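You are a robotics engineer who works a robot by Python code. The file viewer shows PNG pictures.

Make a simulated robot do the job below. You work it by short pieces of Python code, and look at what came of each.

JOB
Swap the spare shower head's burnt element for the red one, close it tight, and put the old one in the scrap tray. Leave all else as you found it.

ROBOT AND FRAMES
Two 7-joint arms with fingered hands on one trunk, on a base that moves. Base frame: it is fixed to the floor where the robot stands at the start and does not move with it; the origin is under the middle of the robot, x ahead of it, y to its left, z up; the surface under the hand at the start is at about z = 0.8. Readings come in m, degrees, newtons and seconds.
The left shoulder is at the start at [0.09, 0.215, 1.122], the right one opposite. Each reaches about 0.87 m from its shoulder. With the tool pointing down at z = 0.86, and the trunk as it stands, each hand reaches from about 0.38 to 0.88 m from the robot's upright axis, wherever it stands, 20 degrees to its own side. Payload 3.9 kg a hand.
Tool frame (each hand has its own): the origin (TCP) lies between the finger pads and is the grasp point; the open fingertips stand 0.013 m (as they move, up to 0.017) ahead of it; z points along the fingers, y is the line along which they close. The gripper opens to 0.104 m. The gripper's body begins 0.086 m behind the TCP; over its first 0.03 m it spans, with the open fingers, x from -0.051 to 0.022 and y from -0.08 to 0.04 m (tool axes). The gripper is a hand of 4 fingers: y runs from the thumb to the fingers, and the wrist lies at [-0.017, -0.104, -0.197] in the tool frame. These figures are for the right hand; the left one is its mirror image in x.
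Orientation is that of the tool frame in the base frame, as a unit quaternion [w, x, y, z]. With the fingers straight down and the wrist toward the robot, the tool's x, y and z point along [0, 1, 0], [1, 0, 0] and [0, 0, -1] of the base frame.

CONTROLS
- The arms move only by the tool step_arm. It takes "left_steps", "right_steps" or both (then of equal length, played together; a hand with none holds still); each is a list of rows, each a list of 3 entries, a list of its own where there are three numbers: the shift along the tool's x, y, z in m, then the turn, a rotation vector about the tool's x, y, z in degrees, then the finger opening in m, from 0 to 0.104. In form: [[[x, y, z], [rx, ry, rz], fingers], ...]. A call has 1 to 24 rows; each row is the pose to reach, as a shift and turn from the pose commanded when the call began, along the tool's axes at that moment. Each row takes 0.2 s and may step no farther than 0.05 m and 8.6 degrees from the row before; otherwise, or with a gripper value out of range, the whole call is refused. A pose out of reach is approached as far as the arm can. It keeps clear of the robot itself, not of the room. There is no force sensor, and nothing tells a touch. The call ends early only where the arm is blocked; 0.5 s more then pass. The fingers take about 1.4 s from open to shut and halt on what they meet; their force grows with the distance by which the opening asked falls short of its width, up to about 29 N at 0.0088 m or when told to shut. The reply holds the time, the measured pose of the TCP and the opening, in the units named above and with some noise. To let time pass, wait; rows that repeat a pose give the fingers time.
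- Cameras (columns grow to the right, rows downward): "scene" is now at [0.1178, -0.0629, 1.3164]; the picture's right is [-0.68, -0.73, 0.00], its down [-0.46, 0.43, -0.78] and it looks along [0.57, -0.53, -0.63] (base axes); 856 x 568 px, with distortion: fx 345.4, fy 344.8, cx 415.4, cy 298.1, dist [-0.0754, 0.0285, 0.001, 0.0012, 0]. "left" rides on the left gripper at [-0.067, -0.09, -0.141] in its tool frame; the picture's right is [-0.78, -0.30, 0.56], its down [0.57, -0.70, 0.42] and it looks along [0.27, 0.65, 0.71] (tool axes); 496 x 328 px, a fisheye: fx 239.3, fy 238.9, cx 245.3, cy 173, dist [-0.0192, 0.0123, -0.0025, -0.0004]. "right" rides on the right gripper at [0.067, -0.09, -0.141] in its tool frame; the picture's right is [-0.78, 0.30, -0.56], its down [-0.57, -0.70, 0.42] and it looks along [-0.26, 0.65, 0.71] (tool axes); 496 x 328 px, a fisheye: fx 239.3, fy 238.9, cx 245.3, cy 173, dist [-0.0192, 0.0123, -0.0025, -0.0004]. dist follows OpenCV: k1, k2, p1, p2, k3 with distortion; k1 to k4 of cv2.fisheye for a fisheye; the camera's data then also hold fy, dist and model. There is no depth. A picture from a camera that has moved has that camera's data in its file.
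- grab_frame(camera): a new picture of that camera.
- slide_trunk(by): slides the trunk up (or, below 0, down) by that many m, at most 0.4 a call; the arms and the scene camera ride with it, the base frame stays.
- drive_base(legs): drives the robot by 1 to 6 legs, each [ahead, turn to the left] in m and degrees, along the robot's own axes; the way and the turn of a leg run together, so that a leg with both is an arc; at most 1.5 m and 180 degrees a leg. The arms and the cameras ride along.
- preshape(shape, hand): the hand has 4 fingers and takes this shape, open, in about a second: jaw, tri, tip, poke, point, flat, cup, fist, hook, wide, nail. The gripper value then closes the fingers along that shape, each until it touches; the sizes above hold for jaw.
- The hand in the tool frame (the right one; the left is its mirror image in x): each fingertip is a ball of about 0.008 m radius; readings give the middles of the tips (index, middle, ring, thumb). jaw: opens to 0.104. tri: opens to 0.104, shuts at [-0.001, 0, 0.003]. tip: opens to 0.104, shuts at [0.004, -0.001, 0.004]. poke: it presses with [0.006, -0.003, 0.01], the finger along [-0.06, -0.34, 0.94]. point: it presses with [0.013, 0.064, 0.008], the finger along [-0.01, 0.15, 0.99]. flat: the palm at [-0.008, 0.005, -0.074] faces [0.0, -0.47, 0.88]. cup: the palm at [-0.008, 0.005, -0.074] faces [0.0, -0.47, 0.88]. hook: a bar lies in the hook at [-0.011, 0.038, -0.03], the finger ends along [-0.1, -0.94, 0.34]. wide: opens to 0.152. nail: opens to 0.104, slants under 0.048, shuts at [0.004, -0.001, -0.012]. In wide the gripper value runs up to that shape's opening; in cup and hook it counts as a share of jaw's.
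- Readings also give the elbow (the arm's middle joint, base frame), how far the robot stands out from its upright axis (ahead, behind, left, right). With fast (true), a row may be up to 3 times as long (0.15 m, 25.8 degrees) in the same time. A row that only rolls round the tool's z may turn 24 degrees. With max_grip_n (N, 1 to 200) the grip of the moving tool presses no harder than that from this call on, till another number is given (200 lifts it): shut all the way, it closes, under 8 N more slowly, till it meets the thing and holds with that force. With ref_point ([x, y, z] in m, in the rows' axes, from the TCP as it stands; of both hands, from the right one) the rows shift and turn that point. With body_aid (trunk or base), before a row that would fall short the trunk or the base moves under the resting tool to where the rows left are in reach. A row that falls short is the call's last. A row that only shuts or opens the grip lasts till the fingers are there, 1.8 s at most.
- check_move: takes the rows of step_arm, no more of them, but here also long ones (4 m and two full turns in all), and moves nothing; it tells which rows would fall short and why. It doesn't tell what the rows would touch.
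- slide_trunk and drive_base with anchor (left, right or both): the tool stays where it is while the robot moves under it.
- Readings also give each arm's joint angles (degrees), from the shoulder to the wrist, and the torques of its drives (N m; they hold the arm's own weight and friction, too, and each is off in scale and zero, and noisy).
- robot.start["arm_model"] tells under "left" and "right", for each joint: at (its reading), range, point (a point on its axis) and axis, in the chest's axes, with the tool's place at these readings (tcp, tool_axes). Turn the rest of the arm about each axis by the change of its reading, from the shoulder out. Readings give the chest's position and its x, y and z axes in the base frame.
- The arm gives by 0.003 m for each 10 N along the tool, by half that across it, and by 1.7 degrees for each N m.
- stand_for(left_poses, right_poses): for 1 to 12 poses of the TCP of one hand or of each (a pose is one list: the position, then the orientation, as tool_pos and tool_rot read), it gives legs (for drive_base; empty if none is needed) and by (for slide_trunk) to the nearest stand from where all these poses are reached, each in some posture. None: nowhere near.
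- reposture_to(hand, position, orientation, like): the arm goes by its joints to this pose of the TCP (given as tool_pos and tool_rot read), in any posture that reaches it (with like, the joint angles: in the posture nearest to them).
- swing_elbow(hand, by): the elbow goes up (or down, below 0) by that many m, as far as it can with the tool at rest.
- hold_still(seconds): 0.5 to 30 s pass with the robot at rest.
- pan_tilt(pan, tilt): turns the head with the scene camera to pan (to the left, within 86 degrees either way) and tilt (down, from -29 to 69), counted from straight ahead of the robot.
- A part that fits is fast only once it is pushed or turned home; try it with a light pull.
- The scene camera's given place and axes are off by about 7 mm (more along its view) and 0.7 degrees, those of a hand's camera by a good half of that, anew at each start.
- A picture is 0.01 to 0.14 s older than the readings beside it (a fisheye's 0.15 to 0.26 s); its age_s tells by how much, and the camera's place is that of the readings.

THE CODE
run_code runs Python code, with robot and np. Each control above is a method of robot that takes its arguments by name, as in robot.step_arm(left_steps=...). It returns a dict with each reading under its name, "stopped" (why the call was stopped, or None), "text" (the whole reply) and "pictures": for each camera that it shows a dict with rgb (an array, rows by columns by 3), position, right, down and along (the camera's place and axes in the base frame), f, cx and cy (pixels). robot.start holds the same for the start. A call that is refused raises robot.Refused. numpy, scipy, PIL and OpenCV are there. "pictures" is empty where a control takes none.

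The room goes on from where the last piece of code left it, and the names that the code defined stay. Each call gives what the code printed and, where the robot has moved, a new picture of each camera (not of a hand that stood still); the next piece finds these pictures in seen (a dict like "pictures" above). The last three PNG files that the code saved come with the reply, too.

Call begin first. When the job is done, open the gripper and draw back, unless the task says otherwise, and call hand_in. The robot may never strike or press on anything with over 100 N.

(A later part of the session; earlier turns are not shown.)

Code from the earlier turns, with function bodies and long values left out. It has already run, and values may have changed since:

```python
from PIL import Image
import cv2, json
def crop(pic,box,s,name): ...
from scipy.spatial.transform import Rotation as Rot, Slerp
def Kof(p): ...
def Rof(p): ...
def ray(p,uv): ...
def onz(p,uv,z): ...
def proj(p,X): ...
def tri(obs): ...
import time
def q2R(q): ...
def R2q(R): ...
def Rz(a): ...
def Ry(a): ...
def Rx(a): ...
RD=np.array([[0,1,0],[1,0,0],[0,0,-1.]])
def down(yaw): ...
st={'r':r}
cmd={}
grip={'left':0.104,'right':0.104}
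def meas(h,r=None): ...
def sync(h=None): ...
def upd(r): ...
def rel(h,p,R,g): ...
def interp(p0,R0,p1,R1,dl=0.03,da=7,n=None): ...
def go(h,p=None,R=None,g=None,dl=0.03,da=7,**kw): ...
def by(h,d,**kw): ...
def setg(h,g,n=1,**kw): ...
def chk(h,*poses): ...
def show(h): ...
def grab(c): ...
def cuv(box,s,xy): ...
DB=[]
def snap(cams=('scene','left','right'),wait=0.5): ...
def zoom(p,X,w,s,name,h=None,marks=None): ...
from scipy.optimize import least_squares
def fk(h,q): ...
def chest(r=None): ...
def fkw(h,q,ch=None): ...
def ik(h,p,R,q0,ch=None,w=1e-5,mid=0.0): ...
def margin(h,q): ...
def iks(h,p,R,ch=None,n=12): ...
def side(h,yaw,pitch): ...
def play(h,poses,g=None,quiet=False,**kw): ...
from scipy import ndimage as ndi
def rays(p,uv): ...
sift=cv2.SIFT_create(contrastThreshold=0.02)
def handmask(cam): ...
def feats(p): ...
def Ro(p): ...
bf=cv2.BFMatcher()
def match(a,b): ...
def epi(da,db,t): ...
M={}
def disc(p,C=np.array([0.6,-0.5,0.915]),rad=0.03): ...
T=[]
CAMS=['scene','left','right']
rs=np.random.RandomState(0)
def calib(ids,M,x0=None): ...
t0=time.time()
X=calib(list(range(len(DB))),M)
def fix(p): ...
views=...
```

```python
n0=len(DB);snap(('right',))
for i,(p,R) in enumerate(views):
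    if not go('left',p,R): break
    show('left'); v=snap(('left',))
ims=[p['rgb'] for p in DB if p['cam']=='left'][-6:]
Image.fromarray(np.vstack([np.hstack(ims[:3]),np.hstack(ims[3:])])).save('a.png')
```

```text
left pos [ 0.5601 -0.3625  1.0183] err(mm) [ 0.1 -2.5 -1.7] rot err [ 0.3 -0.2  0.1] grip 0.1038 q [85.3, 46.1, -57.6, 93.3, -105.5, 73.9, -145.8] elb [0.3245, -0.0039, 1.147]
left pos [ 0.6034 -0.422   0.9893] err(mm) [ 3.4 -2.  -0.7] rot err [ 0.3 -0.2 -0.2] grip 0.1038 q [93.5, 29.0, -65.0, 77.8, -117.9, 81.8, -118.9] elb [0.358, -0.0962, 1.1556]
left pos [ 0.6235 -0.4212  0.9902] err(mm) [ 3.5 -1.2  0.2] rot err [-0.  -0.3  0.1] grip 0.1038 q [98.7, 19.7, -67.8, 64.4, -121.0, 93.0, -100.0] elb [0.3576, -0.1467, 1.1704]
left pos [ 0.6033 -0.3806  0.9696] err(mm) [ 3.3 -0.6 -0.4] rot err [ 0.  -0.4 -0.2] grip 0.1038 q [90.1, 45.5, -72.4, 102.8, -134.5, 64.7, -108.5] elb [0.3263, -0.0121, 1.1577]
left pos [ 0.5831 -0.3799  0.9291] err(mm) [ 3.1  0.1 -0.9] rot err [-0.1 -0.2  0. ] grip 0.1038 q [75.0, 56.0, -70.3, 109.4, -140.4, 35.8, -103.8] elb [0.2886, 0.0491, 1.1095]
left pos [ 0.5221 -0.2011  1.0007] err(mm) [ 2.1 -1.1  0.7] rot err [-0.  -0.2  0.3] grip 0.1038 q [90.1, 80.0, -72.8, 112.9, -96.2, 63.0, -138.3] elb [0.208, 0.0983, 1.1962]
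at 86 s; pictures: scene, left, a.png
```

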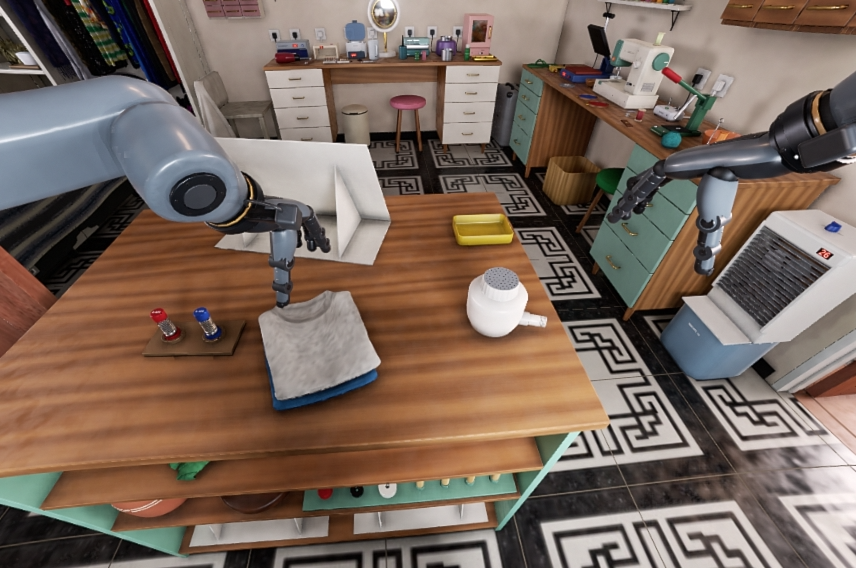

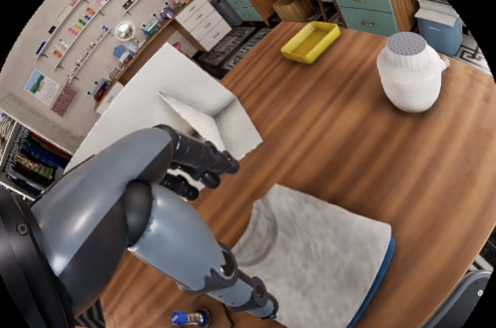

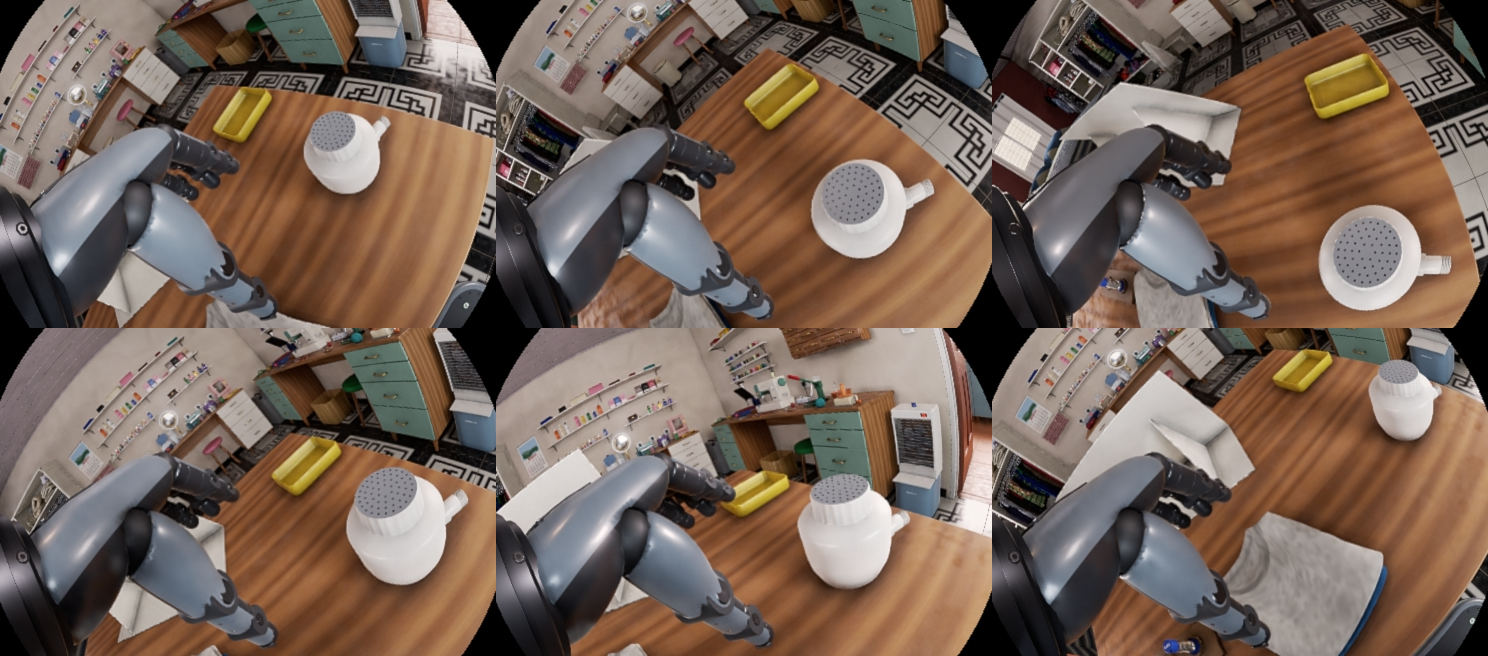

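```python
t0=time.time()
for p in DB[n0:]:
    feats(p);d=disc(fix(p),np.array([0.6086,-0.5105,0.9137]));p['disc']=None if d is None else d[0]
for i in range(n0,len(DB)):
    for j in range(i):
        if DB[j]['cam']=='scene' and j not in (0,16,17): continue
        m=match(DB[i],DB[j])
        if m is not None and len(m[0])>=10: M[i,j]=m
X=calib(list(range(len(DB))),M);print(time.time()-t0)
HC=X[18:21].copy()
def circ(c,r,n=72,R=np.eye(3)):
    a=np.linspace(0,2*np.pi,n,endpoint=False);return np.array(c)+np.c_[r*np.cos(a),r*np.sin(a),0*a]@R.T
p=fix(DB[-2])
zoom(p,HC-[0,0,0.055],70,8,'a.png',marks=circ(HC,X[21]))
def profile(p,C,zs):
    # largest radius whose ring stays inside the white outline
    im=p['rgb'].astype(float);sat=(im.max(2)-im.min(2))/np.maximum(im.max(2),1)
    out=[]
    for z in zs:
        best=0
        for r in np.arange(0.01,0.07,0.0005):
            u=proj(p,circ([C[0],C[1],z],r,90));v=ndi.map_coordinates(sat,[u[:,1],u[:,0]],order=1)
            if (v>0.3).sum()>1: break
            best=r
        out.append(best)
    return np.array(out)
zs=np.arange(0.79,0.925,0.005)
pr=np.array([profile(fix(DB[i]),HC,zs) for i in (len(DB)-2,len(DB)-3,len(DB)-1,19,5)])
print(np.c_[zs,pr.T])
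```

```text
med 0.0007931109323282546 0.0014464450135535179
scene [0.3455 0.4944 0.3207] [ 2.6307 -6.4846  0.9181] sd [0.0521 0.0569 0.0609] [0.5479 0.7327 0.8043]
left [-0.0359  0.0697 -0.3252] [ 6.2239 -6.1703  5.3769] sd [0.0521 0.0476 0.0534] [0.568  0.5234 0.6412]
right [-0.0504 -0.1068  0.263 ] [ 0.8598 -2.8062  0.5365] sd [0.0486 0.047  0.0527] [0.5608 0.4799 0.6441]
disc [ 0.6093 -0.5105  0.9123  0.0305] [0.0004 0.0003 0.0009 0.0001]
noise [0.0372 0.0382 0.041 ] [0.322  0.5079 0.4271]
106.56033730506897
a.png pic 25 box (279, 131) s 8
[[0.79   0.0325 0.0385 0.031  0.032  0.0385]
 [0.795  0.036  0.0405 0.035  0.0365 0.041 ]
 [0.8    0.0395 0.043  0.0395 0.0405 0.0435]
 [0.805  0.0435 0.045  0.0435 0.0435 0.0455]
 [0.81   0.046  0.0465 0.047  0.046  0.0475]
 [0.815  0.048  0.0485 0.049  0.048  0.0495]
 [0.82   0.05   0.0505 0.0505 0.0495 0.051 ]
 [0.825  0.0515 0.0515 0.052  0.0515 0.0525]
 [0.83   0.052  0.0525 0.0525 0.052  0.053 ]
 [0.835  0.0525 0.053  0.053  0.0525 0.0535]
 [0.84   0.053  0.0535 0.0535 0.053  0.0535]
 [0.845  0.053  0.0535 0.0535 0.0535 0.054 ]
 [0.85   0.053  0.0535 0.0535 0.0535 0.054 ]
 [0.855  0.053  0.0535 0.0535 0.0535 0.054 ]
 [0.86   0.053  0.054  0.054  0.0535 0.054 ]
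 [0.865  0.0535 0.054  0.054  0.0535 0.0545]
 [0.87   0.054  0.054  0.0545 0.0535 0.0545]
 [0.875  0.054  0.054  0.0545 0.0535 0.054 ]
 [0.88   0.052  0.052  0.0525 0.053  0.0525]
 [0.885  0.048  0.0485 0.0485 0.049  0.049 ]
 [0.89   0.0425 0.0445 0.0445 0.045  0.045 ]
 [0.895  0.038  0.041  0.0405 0.041  0.0415]
 [0.9    0.0345 0.0375 0.037  0.0375 0.038 ]
 [0.905  0.033  0.0345 0.0345 0.0345 0.035 ]
 [0.91   0.032  0.0315 0.0325 0.0325 0.032 ]
 [0.915  0.029  0.027  0.027  0.0285 0.028 ]
 [0.92   0.0225 0.021  0.0195 0.0225 0.023 ]]
at 86 s; pictures: a.png
```

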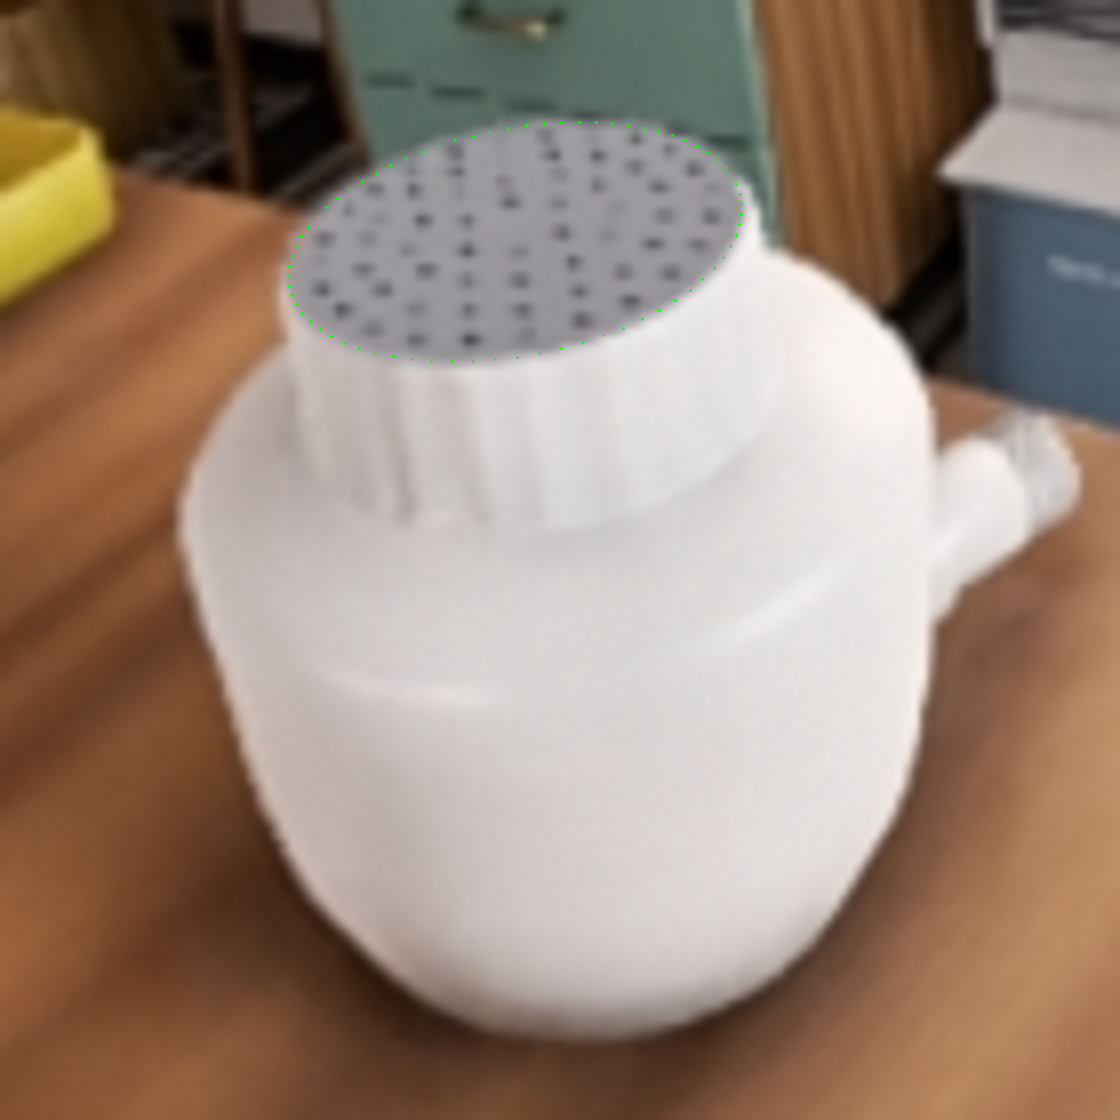

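```python
def tips(h,r=None):
    r=r or st['r'];p,R=meas(h,r);return p+np.array(r[h+'_fingertips'])@R.T
def ball(p,c,r=0.008):
    d=c-np.array(p['position']);d/=np.linalg.norm(d);a=np.cross(d,[0,0,1.]);a/=np.linalg.norm(a)
    return circ(c,r,30,np.array([a,np.cross(d,a),d]).T)
def overlay(p,box,s,sets):
    im=Image.fromarray(p['rgb']).crop(box);a=np.array(im.resize((im.width*s,im.height*s),Image.BICUBIC))
    for uvs,col in sets:
        for u in uvs: cv2.circle(a,(int(round((u[0]-box[0]+0.5)*s-0.5)),int(round((u[1]-box[1]+0.5)*s-0.5))),1,col,-1)
    return a
out=[]
for h,p,box in(('left',DB[-4],(170,130,300,328)),('right',DB[14],(190,130,320,328))):
    tp=tips(h,p['r']);f=fix(p)
    out.append(overlay(p,box,5,[(proj(p,np.vstack([ball(p,t) for t in tp])),(255,0,0)),(proj(f,np.vstack([ball(f,t) for t in tp])),(0,255,0))]))
Image.fromarray(np.hstack(out)).save('a.png')
p=fix(DB[19]);tp=np.vstack([tips('left',p['r']),tips('right',p['r'])]);uv=proj(p,np.vstack([ball(p,t) for t in tp]))
Image.fromarray(np.hstack([overlay(p,(170,190,290,310),6,[(uv,(0,255,0))]),overlay(p,(520,170,640,290),6,[(uv,(0,255,0))])])).save('b.png')
print('corner',tri([(fix(DB[19]),(609.5,421)),(fix(DB[10]),(24,207)),(fix(DB[20]),(117,304)),(fix(DB[4]),(406,79.5))]))
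```

```text
corner (array([ 0.3981, -0.6739,  0.7963]), [0.0026, 0.0017, 0.0037, 0.0018])
at 86 s; pictures: a.png, b.png
```

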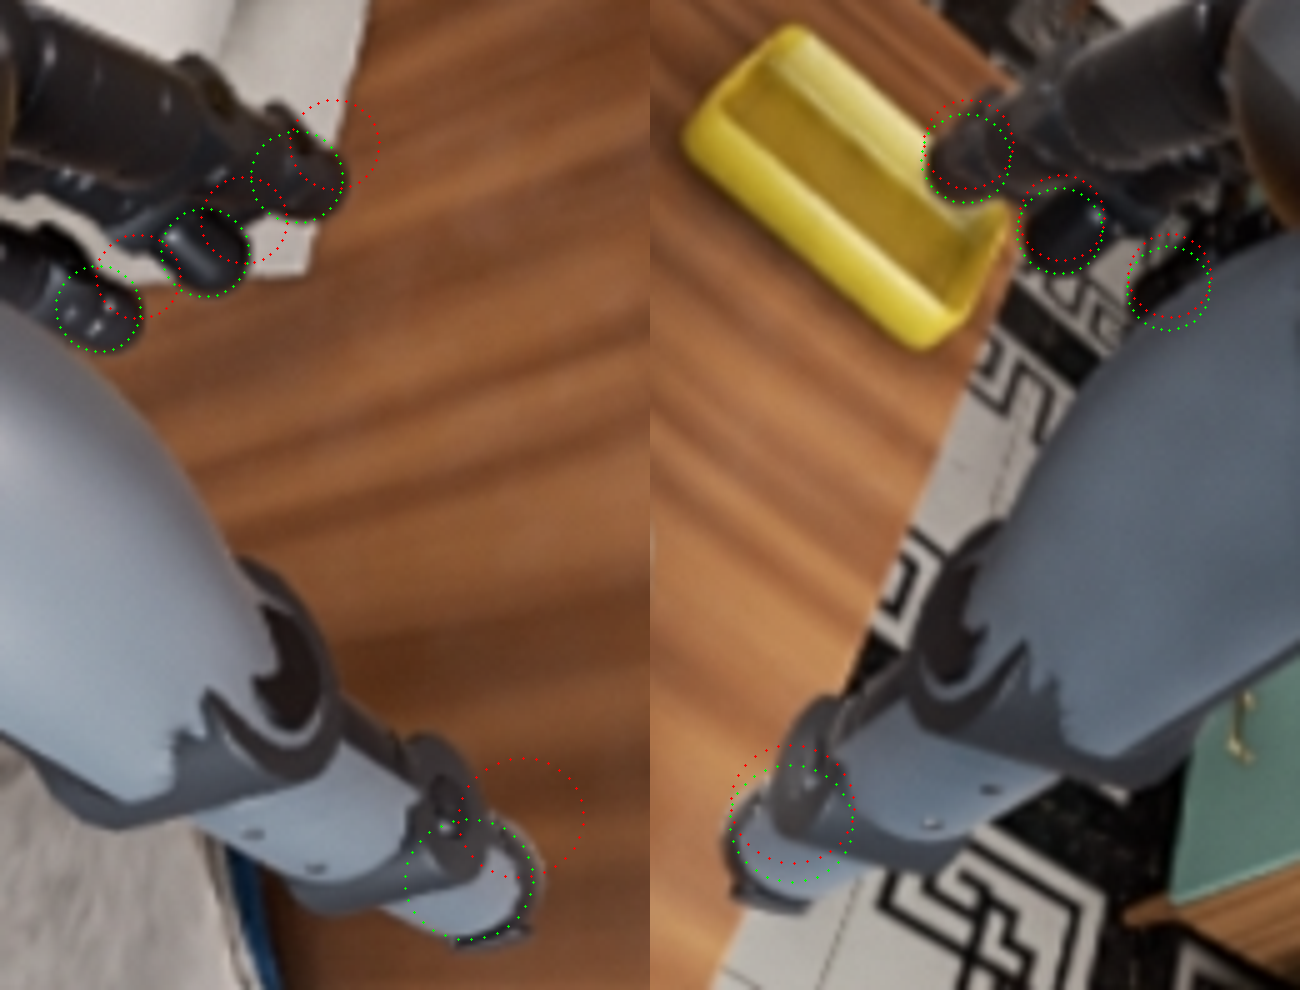

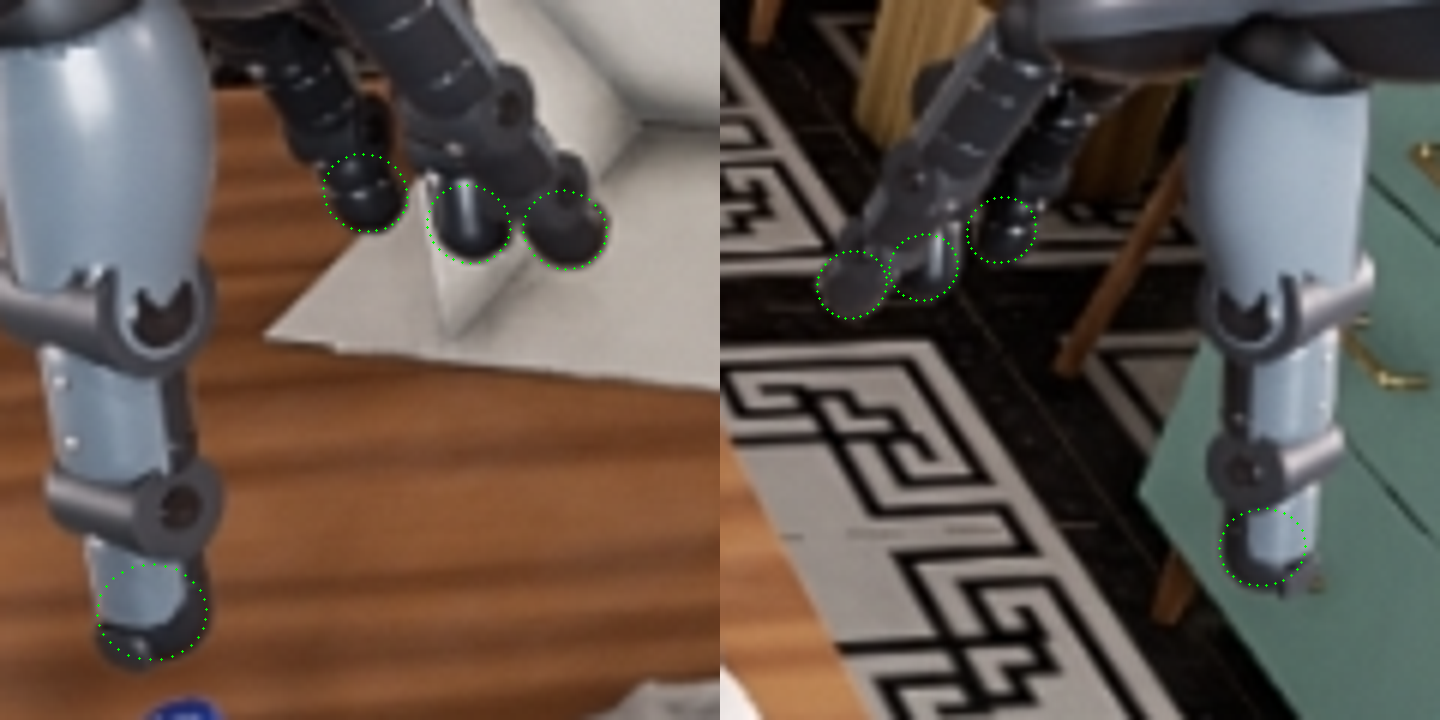

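```python
print('pipe tip',tri([(fix(DB[19]),(546,320.5)),(fix(DB[20]),(179,213)),(fix(DB[23]),(458,264))]))
RH=side('left',-52,15)
PH=np.array([HC[0],HC[1],0.858])+RH[:,2]*0.006
q0=np.array(st['r']['left_joint angles'])
qh,e=ik('left',PH,RH,np.array([88,15,-118,90,-10,-73,-140.]),mid=0.003);print(qh,e,fkw('left',qh)[2])
Pp=np.array([0.54,-0.34,1.06])
qp,e=ik('left',Pp,RH,qh,mid=0.003);print(qp,e,fkw('left',qp)[2])
for s in np.linspace(0,1,9):
    p,R,pts=fkw('left',q0+(qp-q0)*s);print(p,R[:,2],pts[3],pts[5])
```

```text
pipe tip (array([ 0.5875, -0.6099,  0.8229]), [0.002, 0.002, 0.0])
[  92.0175   13.7665 -120.4786   89.058    -3.7435  -68.2964 -142.2861] 1.511723210301961e-05 [[ 0.0597 -0.2133  1.0984]
 [ 0.0729 -0.148   1.1186]
 [ 0.1595 -0.1439  1.12  ]
 [ 0.3629 -0.1541  1.1013]
 [ 0.3993 -0.2254  1.0214]
 [ 0.411  -0.4263  0.8911]
 [ 0.4632 -0.4394  0.8797]]
[ 117.211    65.5259 -125.2868  138.1018   -4.7327  -60.9117 -150.2492] 8.401724408476815e-05 [[ 0.0597 -0.2133  1.0984]
 [ 0.071  -0.1508  1.1269]
 [ 0.1156 -0.0912  1.1713]
 [ 0.2453  0.0375  1.2633]
 [ 0.2948 -0.0381  1.1954]
 [ 0.3382 -0.2513  1.0946]
 [ 0.3904 -0.2644  1.0832]]
[ 0.5205 -0.1997  1.0004] [ 0.0047  0.003  -1.    ] [0.203  0.0992 1.1988] [ 0.4194 -0.1661  1.1966]
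[ 0.4887 -0.2857  1.0008] [-0.0503 -0.2401 -0.9694] [0.2115 0.0926 1.2046] [ 0.4055 -0.1886  1.1838]
[ 0.4562 -0.3554  1.0177] [-0.1246 -0.4724 -0.8725] [0.2191 0.0856 1.2111] [ 0.3921 -0.2075  1.172 ]
[ 0.435  -0.4056  1.0452] [-0.1728 -0.6728 -0.7193] [0.2259 0.0782 1.2183] [ 0.3796 -0.2228  1.1607]
[ 0.4322 -0.4352  1.0738] [-0.156  -0.8277 -0.539 ] [0.2318 0.0706 1.2262] [ 0.3687 -0.235   1.1493]
[ 0.4487 -0.4438  1.0938] [-0.0538 -0.9266 -0.3722] [0.2368 0.0626 1.2347] [ 0.3593 -0.244   1.1374]
[ 0.4792 -0.431   1.0982] [ 0.1281 -0.9576 -0.2579] [0.2407 0.0544 1.2438] [ 0.3514 -0.2499  1.1243]
[ 0.5135 -0.3961  1.0854] [ 0.3598 -0.9066 -0.2204] [0.2435 0.0461 1.2533] [ 0.3445 -0.2524  1.1101]
[ 0.5401 -0.34    1.06  ] [ 0.5946 -0.7613 -0.2586] [0.2453 0.0375 1.2633] [ 0.3382 -0.2513  1.0946]
at 86 s; pictures: none, as the robot has not moved
```

```python
go('left',[0.50,-0.22,1.05])
r=upd(robot.reposture_to(hand='left',position=[float(v) for v in Pp],orientation=R2q(RH),like=[float(v) for v in qp]))
cmd['left']=(Pp.copy(),RH.copy());show('left')
r=upd(robot.preshape(shape='wide',hand='left'));grip['left']=0.152
r=upd(robot.preshape(shape='tri',hand='right'))
print(r['text'])
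```

```text
left pos [ 0.5403 -0.3403  1.0595] err(mm) [ 0.3 -0.3 -0.5] rot err [ 0.2 -0.1 -0.1] grip 0.1039 q [116.3, 66.2, -124.1, 138.4, -4.3, -60.9, -151.6] elb [0.2477, 0.0418, 1.2563]
time_s: 91.5
left_tool_pos: [0.5403, -0.3402, 1.06]
left_tool_rot: [0.547, 0.349, 0.713, -0.266]
left_grip_width: 0.1515
left_shape: wide
left_fingertips: [[-0.0152, 0.0821, -0.0144], [0.0104, 0.0838, -0.013], [0.0364, 0.0822, -0.0162], [-0.0001, -0.0842, -0.014]]
left_joint angles: [116.4, 66.2, -124.1, 138.4, -4.2, -60.9, -151.6]
left_joint torques: [17.9, 2.55, 11.17, 0.43, -1.33, -0.52, -0.05]
left_elbow: [0.2477, 0.0418, 1.2563]
right_tool_pos: [0.5014, -0.6594, 1.0778]
right_tool_rot: [0.002, 0.538, 0.843, -0.001]
right_grip_width: 0.1038
right_shape: tri
right_fingertips: [[0.0124, 0.0588, 0.003], [-0.011, 0.0598, 0.0043], [-0.0297, -0.0085, -0.0473], [0.0002, -0.0593, 0.0013]]
right_joint angles: [-26.4, 94.6, 54.5, 127.8, 101.2, -73.8, 19.1]
right_joint torques: [6.31, 8.07, 7.93, -2.2, -0.96, 0.75, -0.06]
right_elbow: [0.1249, -0.874, 1.1432]
trunk travel left (down, up): [-0.549, 0.391]
robot x, y, heading: [0.012, -0.3739, 6.7]
stands out: [0.609, 0.238, 0.462, 0.582]
chest position: [0.0093, -0.3746, 1.0954]
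chest axes: [[0.9933, 0.1158, -0.0001], [-0.1158, 0.9933, 0.0001], [0.0001, -0.0001, 1.0]]
head pan, tilt: [-4.9, 44.9]
at 92 s; pictures: scene, left
```

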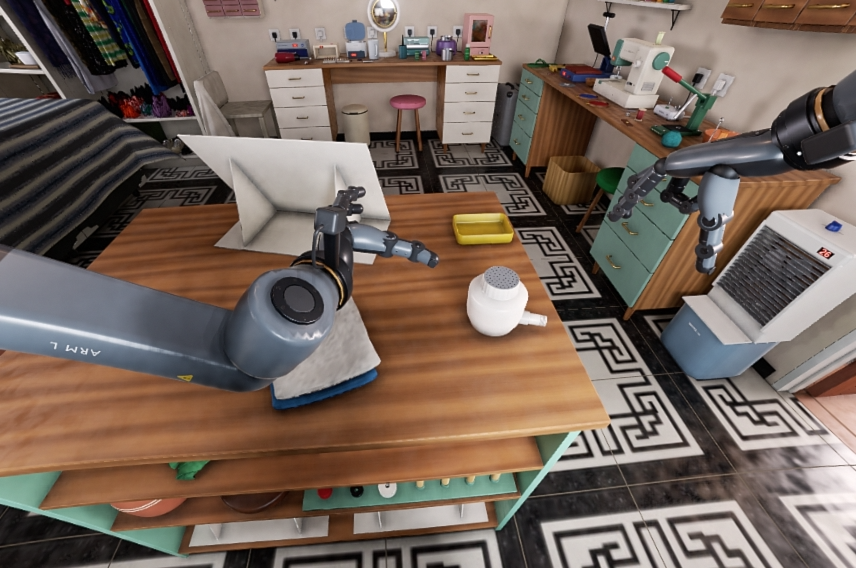

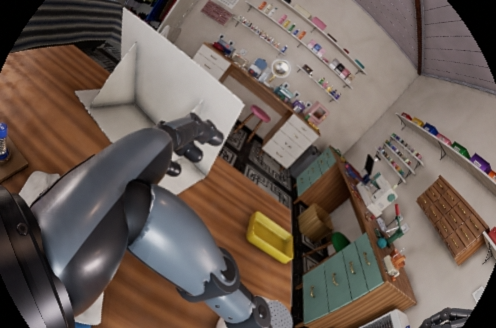

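```python
Pre=PH-RH[:,2]*0.05
print(chk('left',(Pre+[0,0,0.08],RH),(Pre,RH),(PH,RH)))
go('left',Pre+[0,0,0.08],RH);show('left')
go('left',Pre,RH,dl=0.015);show('left')
v=snap(('scene','left'))
zoom(fix(v['scene']),PH-RH[:,2]*0.08,130,4,'a.png')
```

```text
every row is in reach
left fingertips at the last pose, as now bent (base frame): [[0.671, -0.457, 0.875], [0.67, -0.451, 0.849], [0.663, -0.444, 0.825], [0.538, -0.556, 0.86]]
left pos [ 0.5836 -0.4756  0.9476] err(mm) [ 0.5  1.4 -1.8] rot err [ 0.1 -0.   0. ] grip 0.1515 q [103.6, 28.6, -118.3, 111.1, 0.6, -71.7, -145.2] elb [0.3541, -0.1019, 1.1824]
left pos [ 0.5836 -0.4787  0.873 ] err(mm) [ 0.5 -1.7  3.6] rot err [ 0.2 -0.1  0. ] grip 0.1515 q [95.9, 21.4, -122.8, 102.4, -5.3, -73.3, -140.5] elb [0.3606, -0.122, 1.1285]
a.png pic 27 box (339, 178) s 4
at 96 s; pictures: scene, left, a.png
```

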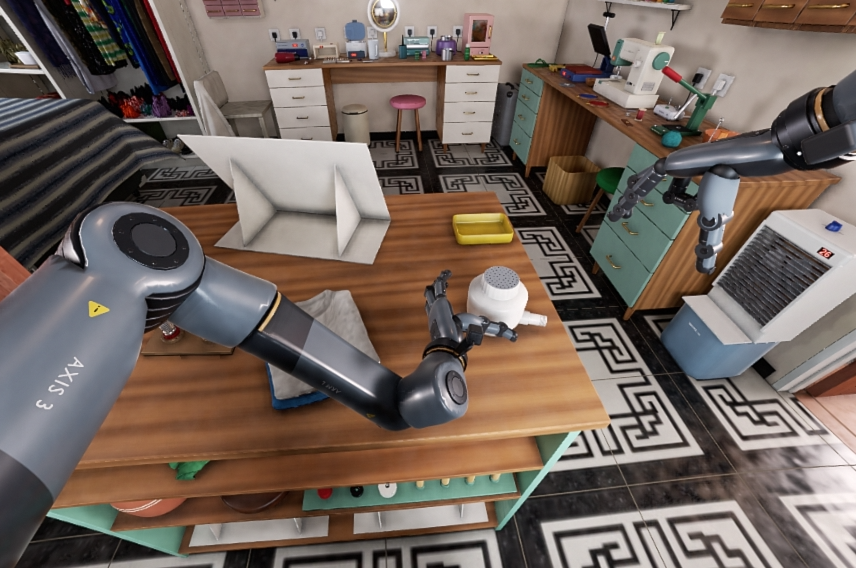

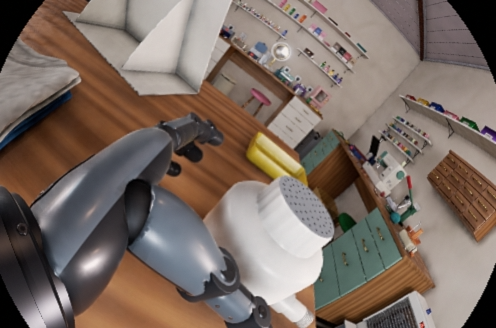

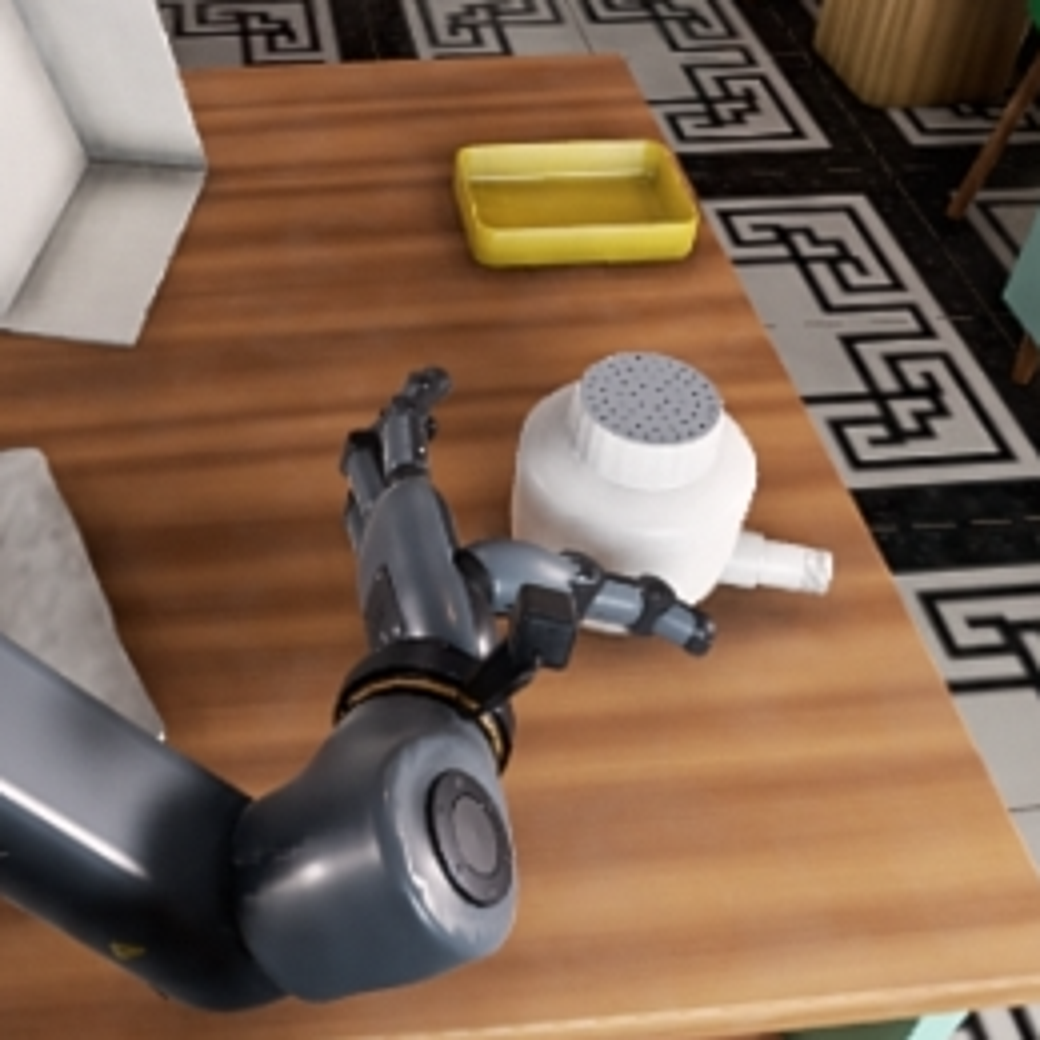

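```python
show('left');print(st['r']['left_joint torques'])
go('left',PH-RH[:,2]*0.012,RH,dl=0.008);upd(robot.hold_still(seconds=0.5));show('left');print(st['r']['left_joint torques'])
v=snap(('scene','left'),0)
zoom(fix(v['scene']),PH-RH[:,2]*0.03,80,6,'a.png',marks=circ(HC,X[21]))
```

```text
left pos [ 0.5834 -0.4787  0.873 ] err(mm) [ 0.3 -1.7  3.6] rot err [ 0.2 -0.1 -0.1] grip 0.1515 q [96.0, 21.4, -122.8, 102.4, -5.2, -73.3, -140.6] elb [0.3606, -0.122, 1.1285]
[22.93, 5.41, 11.38, 1.04, -1.24, -0.55, -0.07]
left pos [ 0.6059 -0.5072  0.859 ] err(mm) [ 0.2 -1.3 -0.6] rot err [ 0.2 -0.1 -0.1] grip 0.1515 q [94.2, 15.3, -121.8, 92.8, -3.2, -69.7, -141.1] elb [0.3666, -0.1483, 1.1096]
[22.42, 4.39, 11.33, 0.22, -1.24, -0.58, -0.02]
a.png pic 29 box (407, 222) s 6
at 97 s; pictures: scene, left, a.png
```

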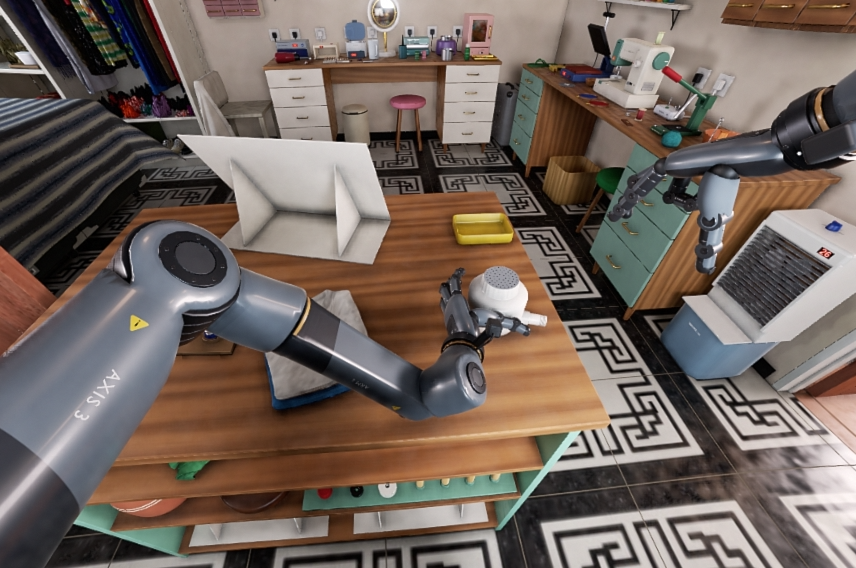

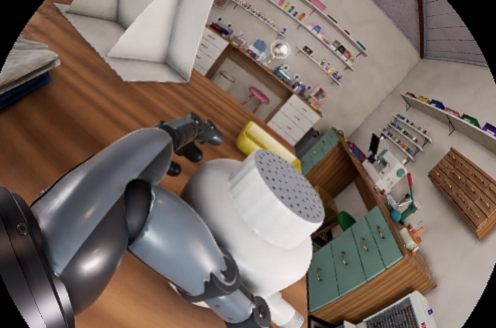

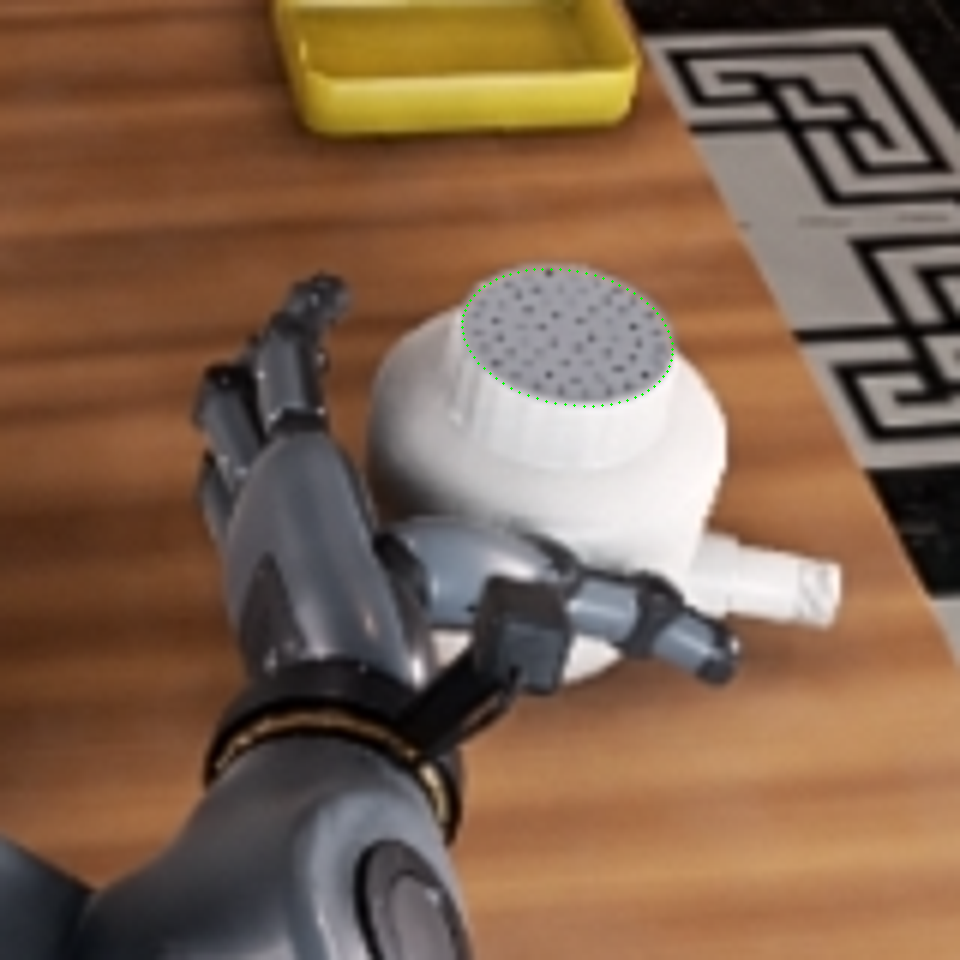

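```python
def fitdisc(p,C,rad=0.0305,freez=False):
    p=fix(p);d=disc(p,np.array(C))
    if d is None: return None
    D=rays(p,d[0])@Ro(p).T;o=np.array(p['position'])
    def f(x):
        z=x[2] if freez else C[2]
        s=(z-o[2])/D[:,2];Xx=o+D*s[:,None];return (np.hypot(Xx[:,0]-x[0],Xx[:,1]-x[1])-rad)*1000
    s=least_squares(f,np.array(C,float),loss='cauchy',f_scale=0.4,x_scale=0.001);return s.x,round(float(np.median(np.abs(s.fun))),2)
print(fitdisc(v['scene'],HC),fitdisc(v['left'],HC))
setg('left',0.122,3);print(st['r']['left_fingertips'])
go('left',PH-RH[:,2]*0.005+[0,0.001,0],RH,dl=0.004);v=snap(('scene','left'));show('left')
print(fitdisc(v['scene'],HC),fitdisc(v['left'],HC))
zoom(fix(v['scene']),PH-RH[:,2]*0.03,80,6,'a.png',marks=circ(HC,X[21]))
```

```text
(array([ 0.6087, -0.5095,  0.9123]), 9.39) (array([ 0.6132, -0.5124,  0.9123]), 0.84)
[[-0.013, 0.0686, -0.0031], [0.0105, 0.0691, -0.001], [0.0362, 0.0694, -0.0051], [0.0, -0.069, -0.0039]]
left pos [ 0.6097 -0.5084  0.858 ] err(mm) [-0.2  1.8  0.3] rot err [0.2 0.1 0. ] grip 0.1215 q [94.0, 14.8, -121.7, 91.5, -3.1, -69.0, -141.0] elb [0.3614, -0.1529, 1.1117]
(array([ 0.6084, -0.5097,  0.9123]), 11.07) (array([ 0.6091, -0.5112,  0.9123]), 0.31)
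a.png pic 31 box (407, 222) s 6
at 100 s; pictures: scene, left, a.png
```

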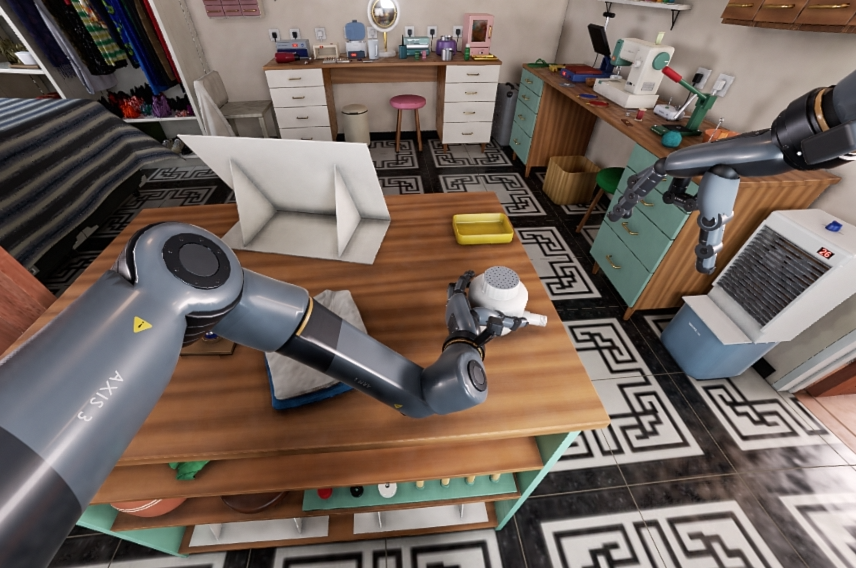

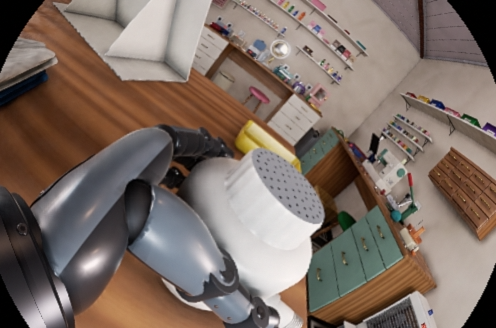

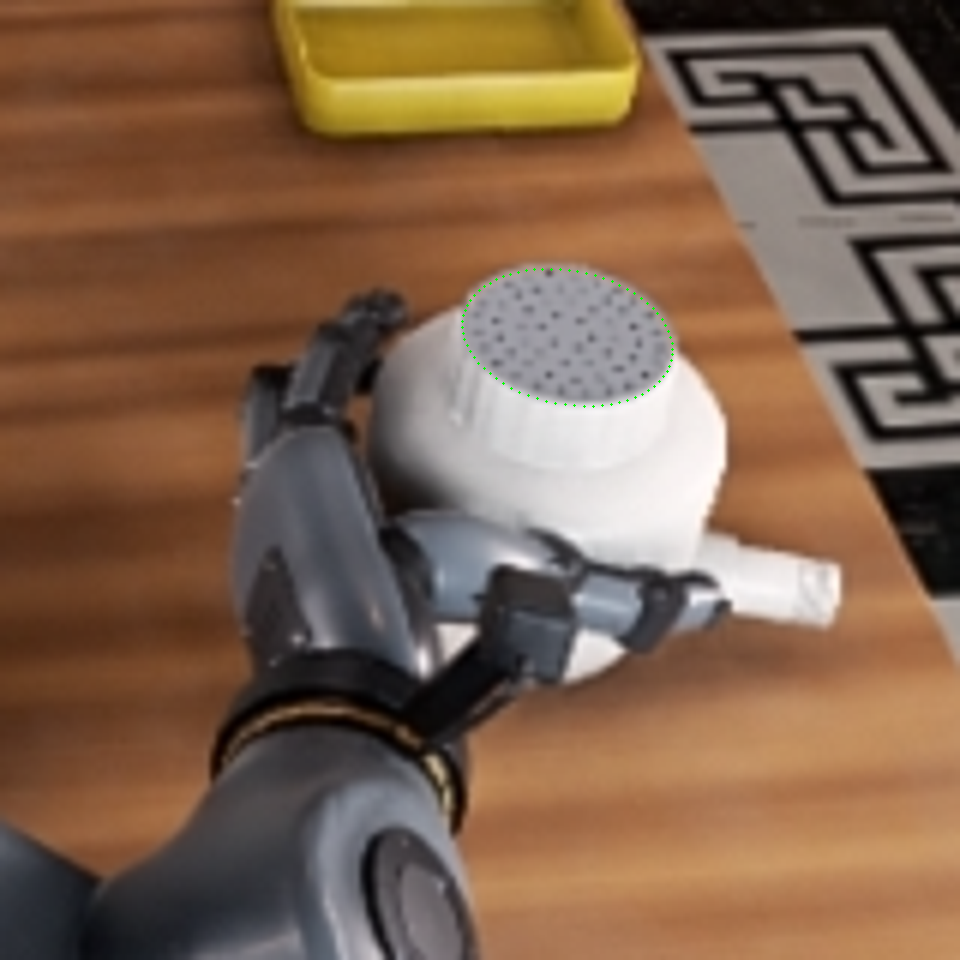

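```python
go('left',PH-RH[:,2]*0.002+[0,-0.0005,0],RH,dl=0.004)
setg('left',0.10,3,max_grip_n=8);print(st['r']['left_grip_width'],st['r']['left_fingertips'])
setg('left',0.07,4,max_grip_n=200);print(st['r']['left_grip_width'],st['r']['left_fingertips'])
v=snap(('scene','left'));show('left');print(st['r']['left_joint torques'])
print(fitdisc(v['scene'],HC),fitdisc(v['left'],HC))
zoom(fix(v['scene']),PH-RH[:,2]*0.03,80,6,'a.png',marks=circ(HC,X[21]))
zoom(fix(v['left']),HC-[0,0,0.02],80,6,'b.png',marks=circ(HC,X[21]))
```

```text
0.1123 [[-0.0131, 0.0645, 0.0001], [0.0108, 0.0627, 0.0022], [0.0347, 0.0605, 0.0002], [-0.0001, -0.0621, -0.001]]
0.098 [[-0.0131, 0.0626, -0.0001], [0.011, 0.0603, 0.0032], [0.0353, 0.0582, 0.0014], [0.0002, -0.0577, 0.0013]]
left pos [ 0.611  -0.5136  0.8566] err(mm) [-0.6  0.4 -0.4] rot err [-0.1  0.  -0.1] grip 0.0971 q [93.7, 13.9, -121.6, 90.4, -2.7, -68.7, -141.1] elb [0.3625, -0.1566, 1.1053]
[22.69, 4.66, 11.27, -0.15, -0.99, -0.69, -0.08]
(array([ 0.6136, -0.5126,  0.9123]), 13.81) (array([ 0.6126, -0.5132,  0.9123]), 0.3)
a.png pic 33 box (407, 222) s 6
b.png pic 34 box (185, 116) s 6
at 104 s; pictures: scene, left, a.png, b.png
```

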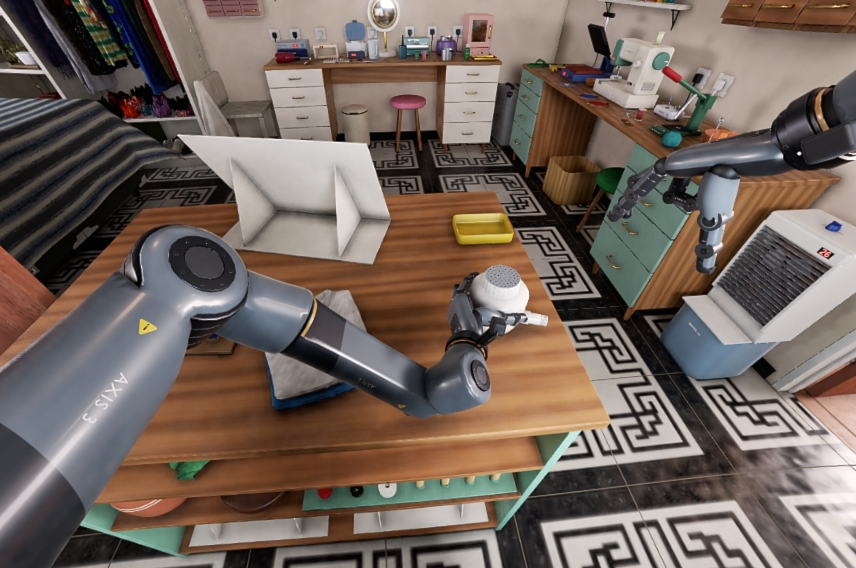

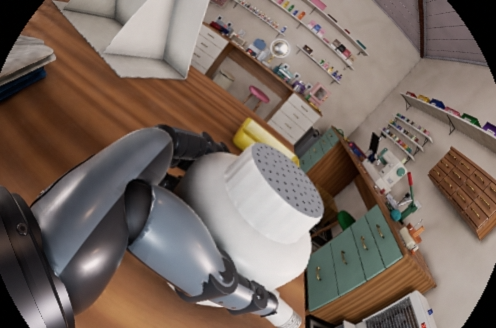

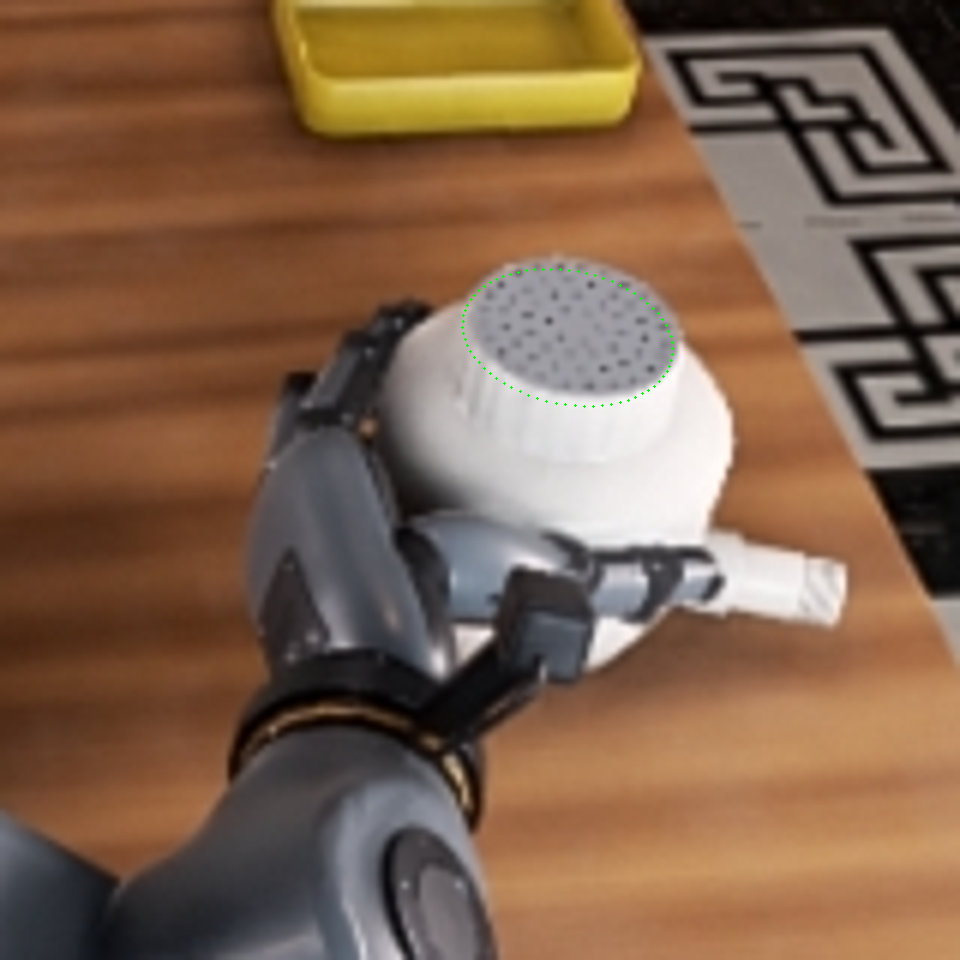

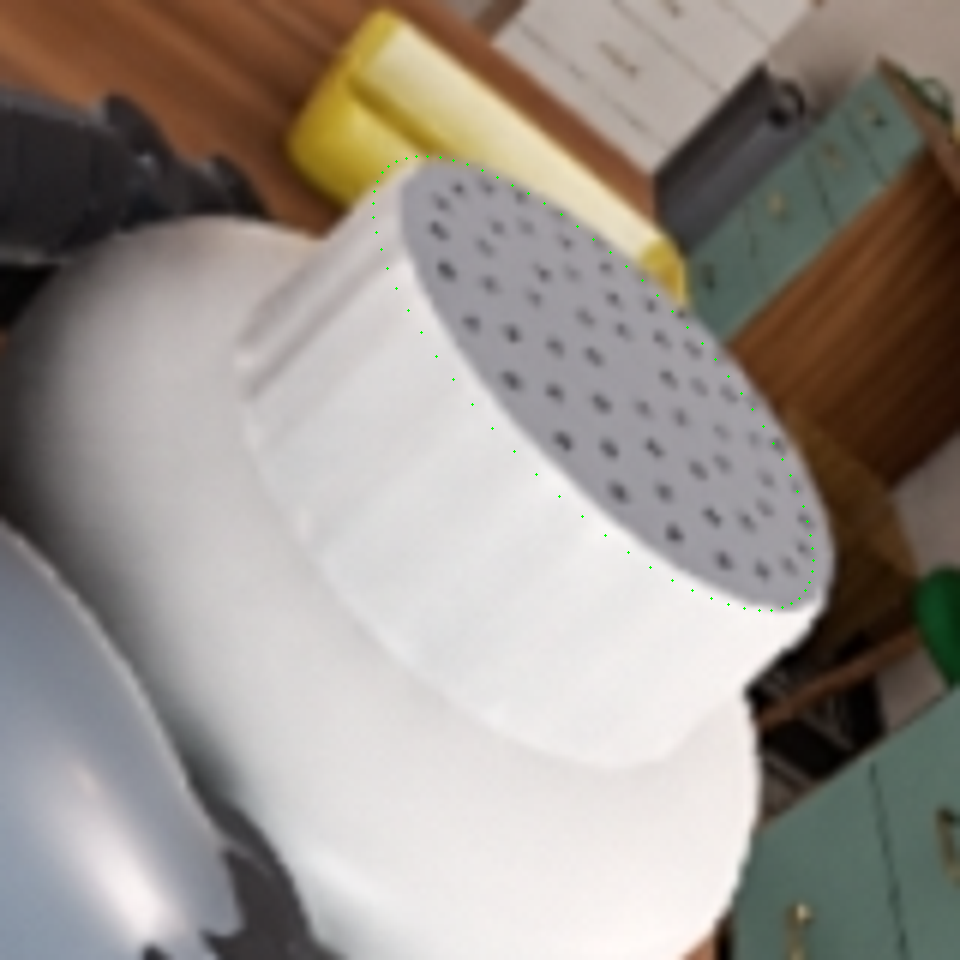

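```python
HC=np.array([0.613,-0.513,0.9123])
print(chk('right',([0.60,-0.58,1.03],down(10)),(HC+[0,0,0.05],down(-10)),(HC,down(-20)),(HC,down(25)),(HC,down(70))))
go('right',[0.60,-0.58,1.02],down(10),g=0.064);v=snap(('right',));print(st['r']['right_fingertips'],st['r']['right_grip_width'])
print(fitdisc(v['right'],HC))
go('right',HC+[0,0,0.05],down(-10),g=0.09);v=snap();show('right');print(st['r']['right_fingertips'])
print(fitdisc(v['left'],HC))
```

```text
every row is in reach
right fingertips at the last pose, as now bent (base frame): [[0.622, -0.452, 0.908], [0.644, -0.459, 0.907], [0.639, -0.529, 0.966], [0.593, -0.568, 0.911]]
[[0.0098, 0.0398, 0.0042], [-0.0111, 0.0393, 0.0036], [-0.0298, -0.0068, -0.0538], [-0.0003, -0.041, 0.0031]] 0.0658
(array([ 0.6131, -0.5132,  0.9123]), 1.68)
right pos [ 0.6128 -0.5106  0.96  ] err(mm) [-0.2  2.4 -2.3] rot err [-0.2 -0.1  0. ] grip 0.0914 q [-47.5, 145.9, 47.6, 117.5, 77.2, -51.9, 91.3] elb [0.2695, -0.7346, 1.2791]
[[0.0123, 0.0526, 0.0046], [-0.0111, 0.0535, 0.0032], [-0.0298, -0.0068, -0.0538], [-0.0002, -0.0539, 0.003]]
(array([ 0.614 , -0.5125,  0.9123]), 0.23)
at 108 s; pictures: scene, right
```

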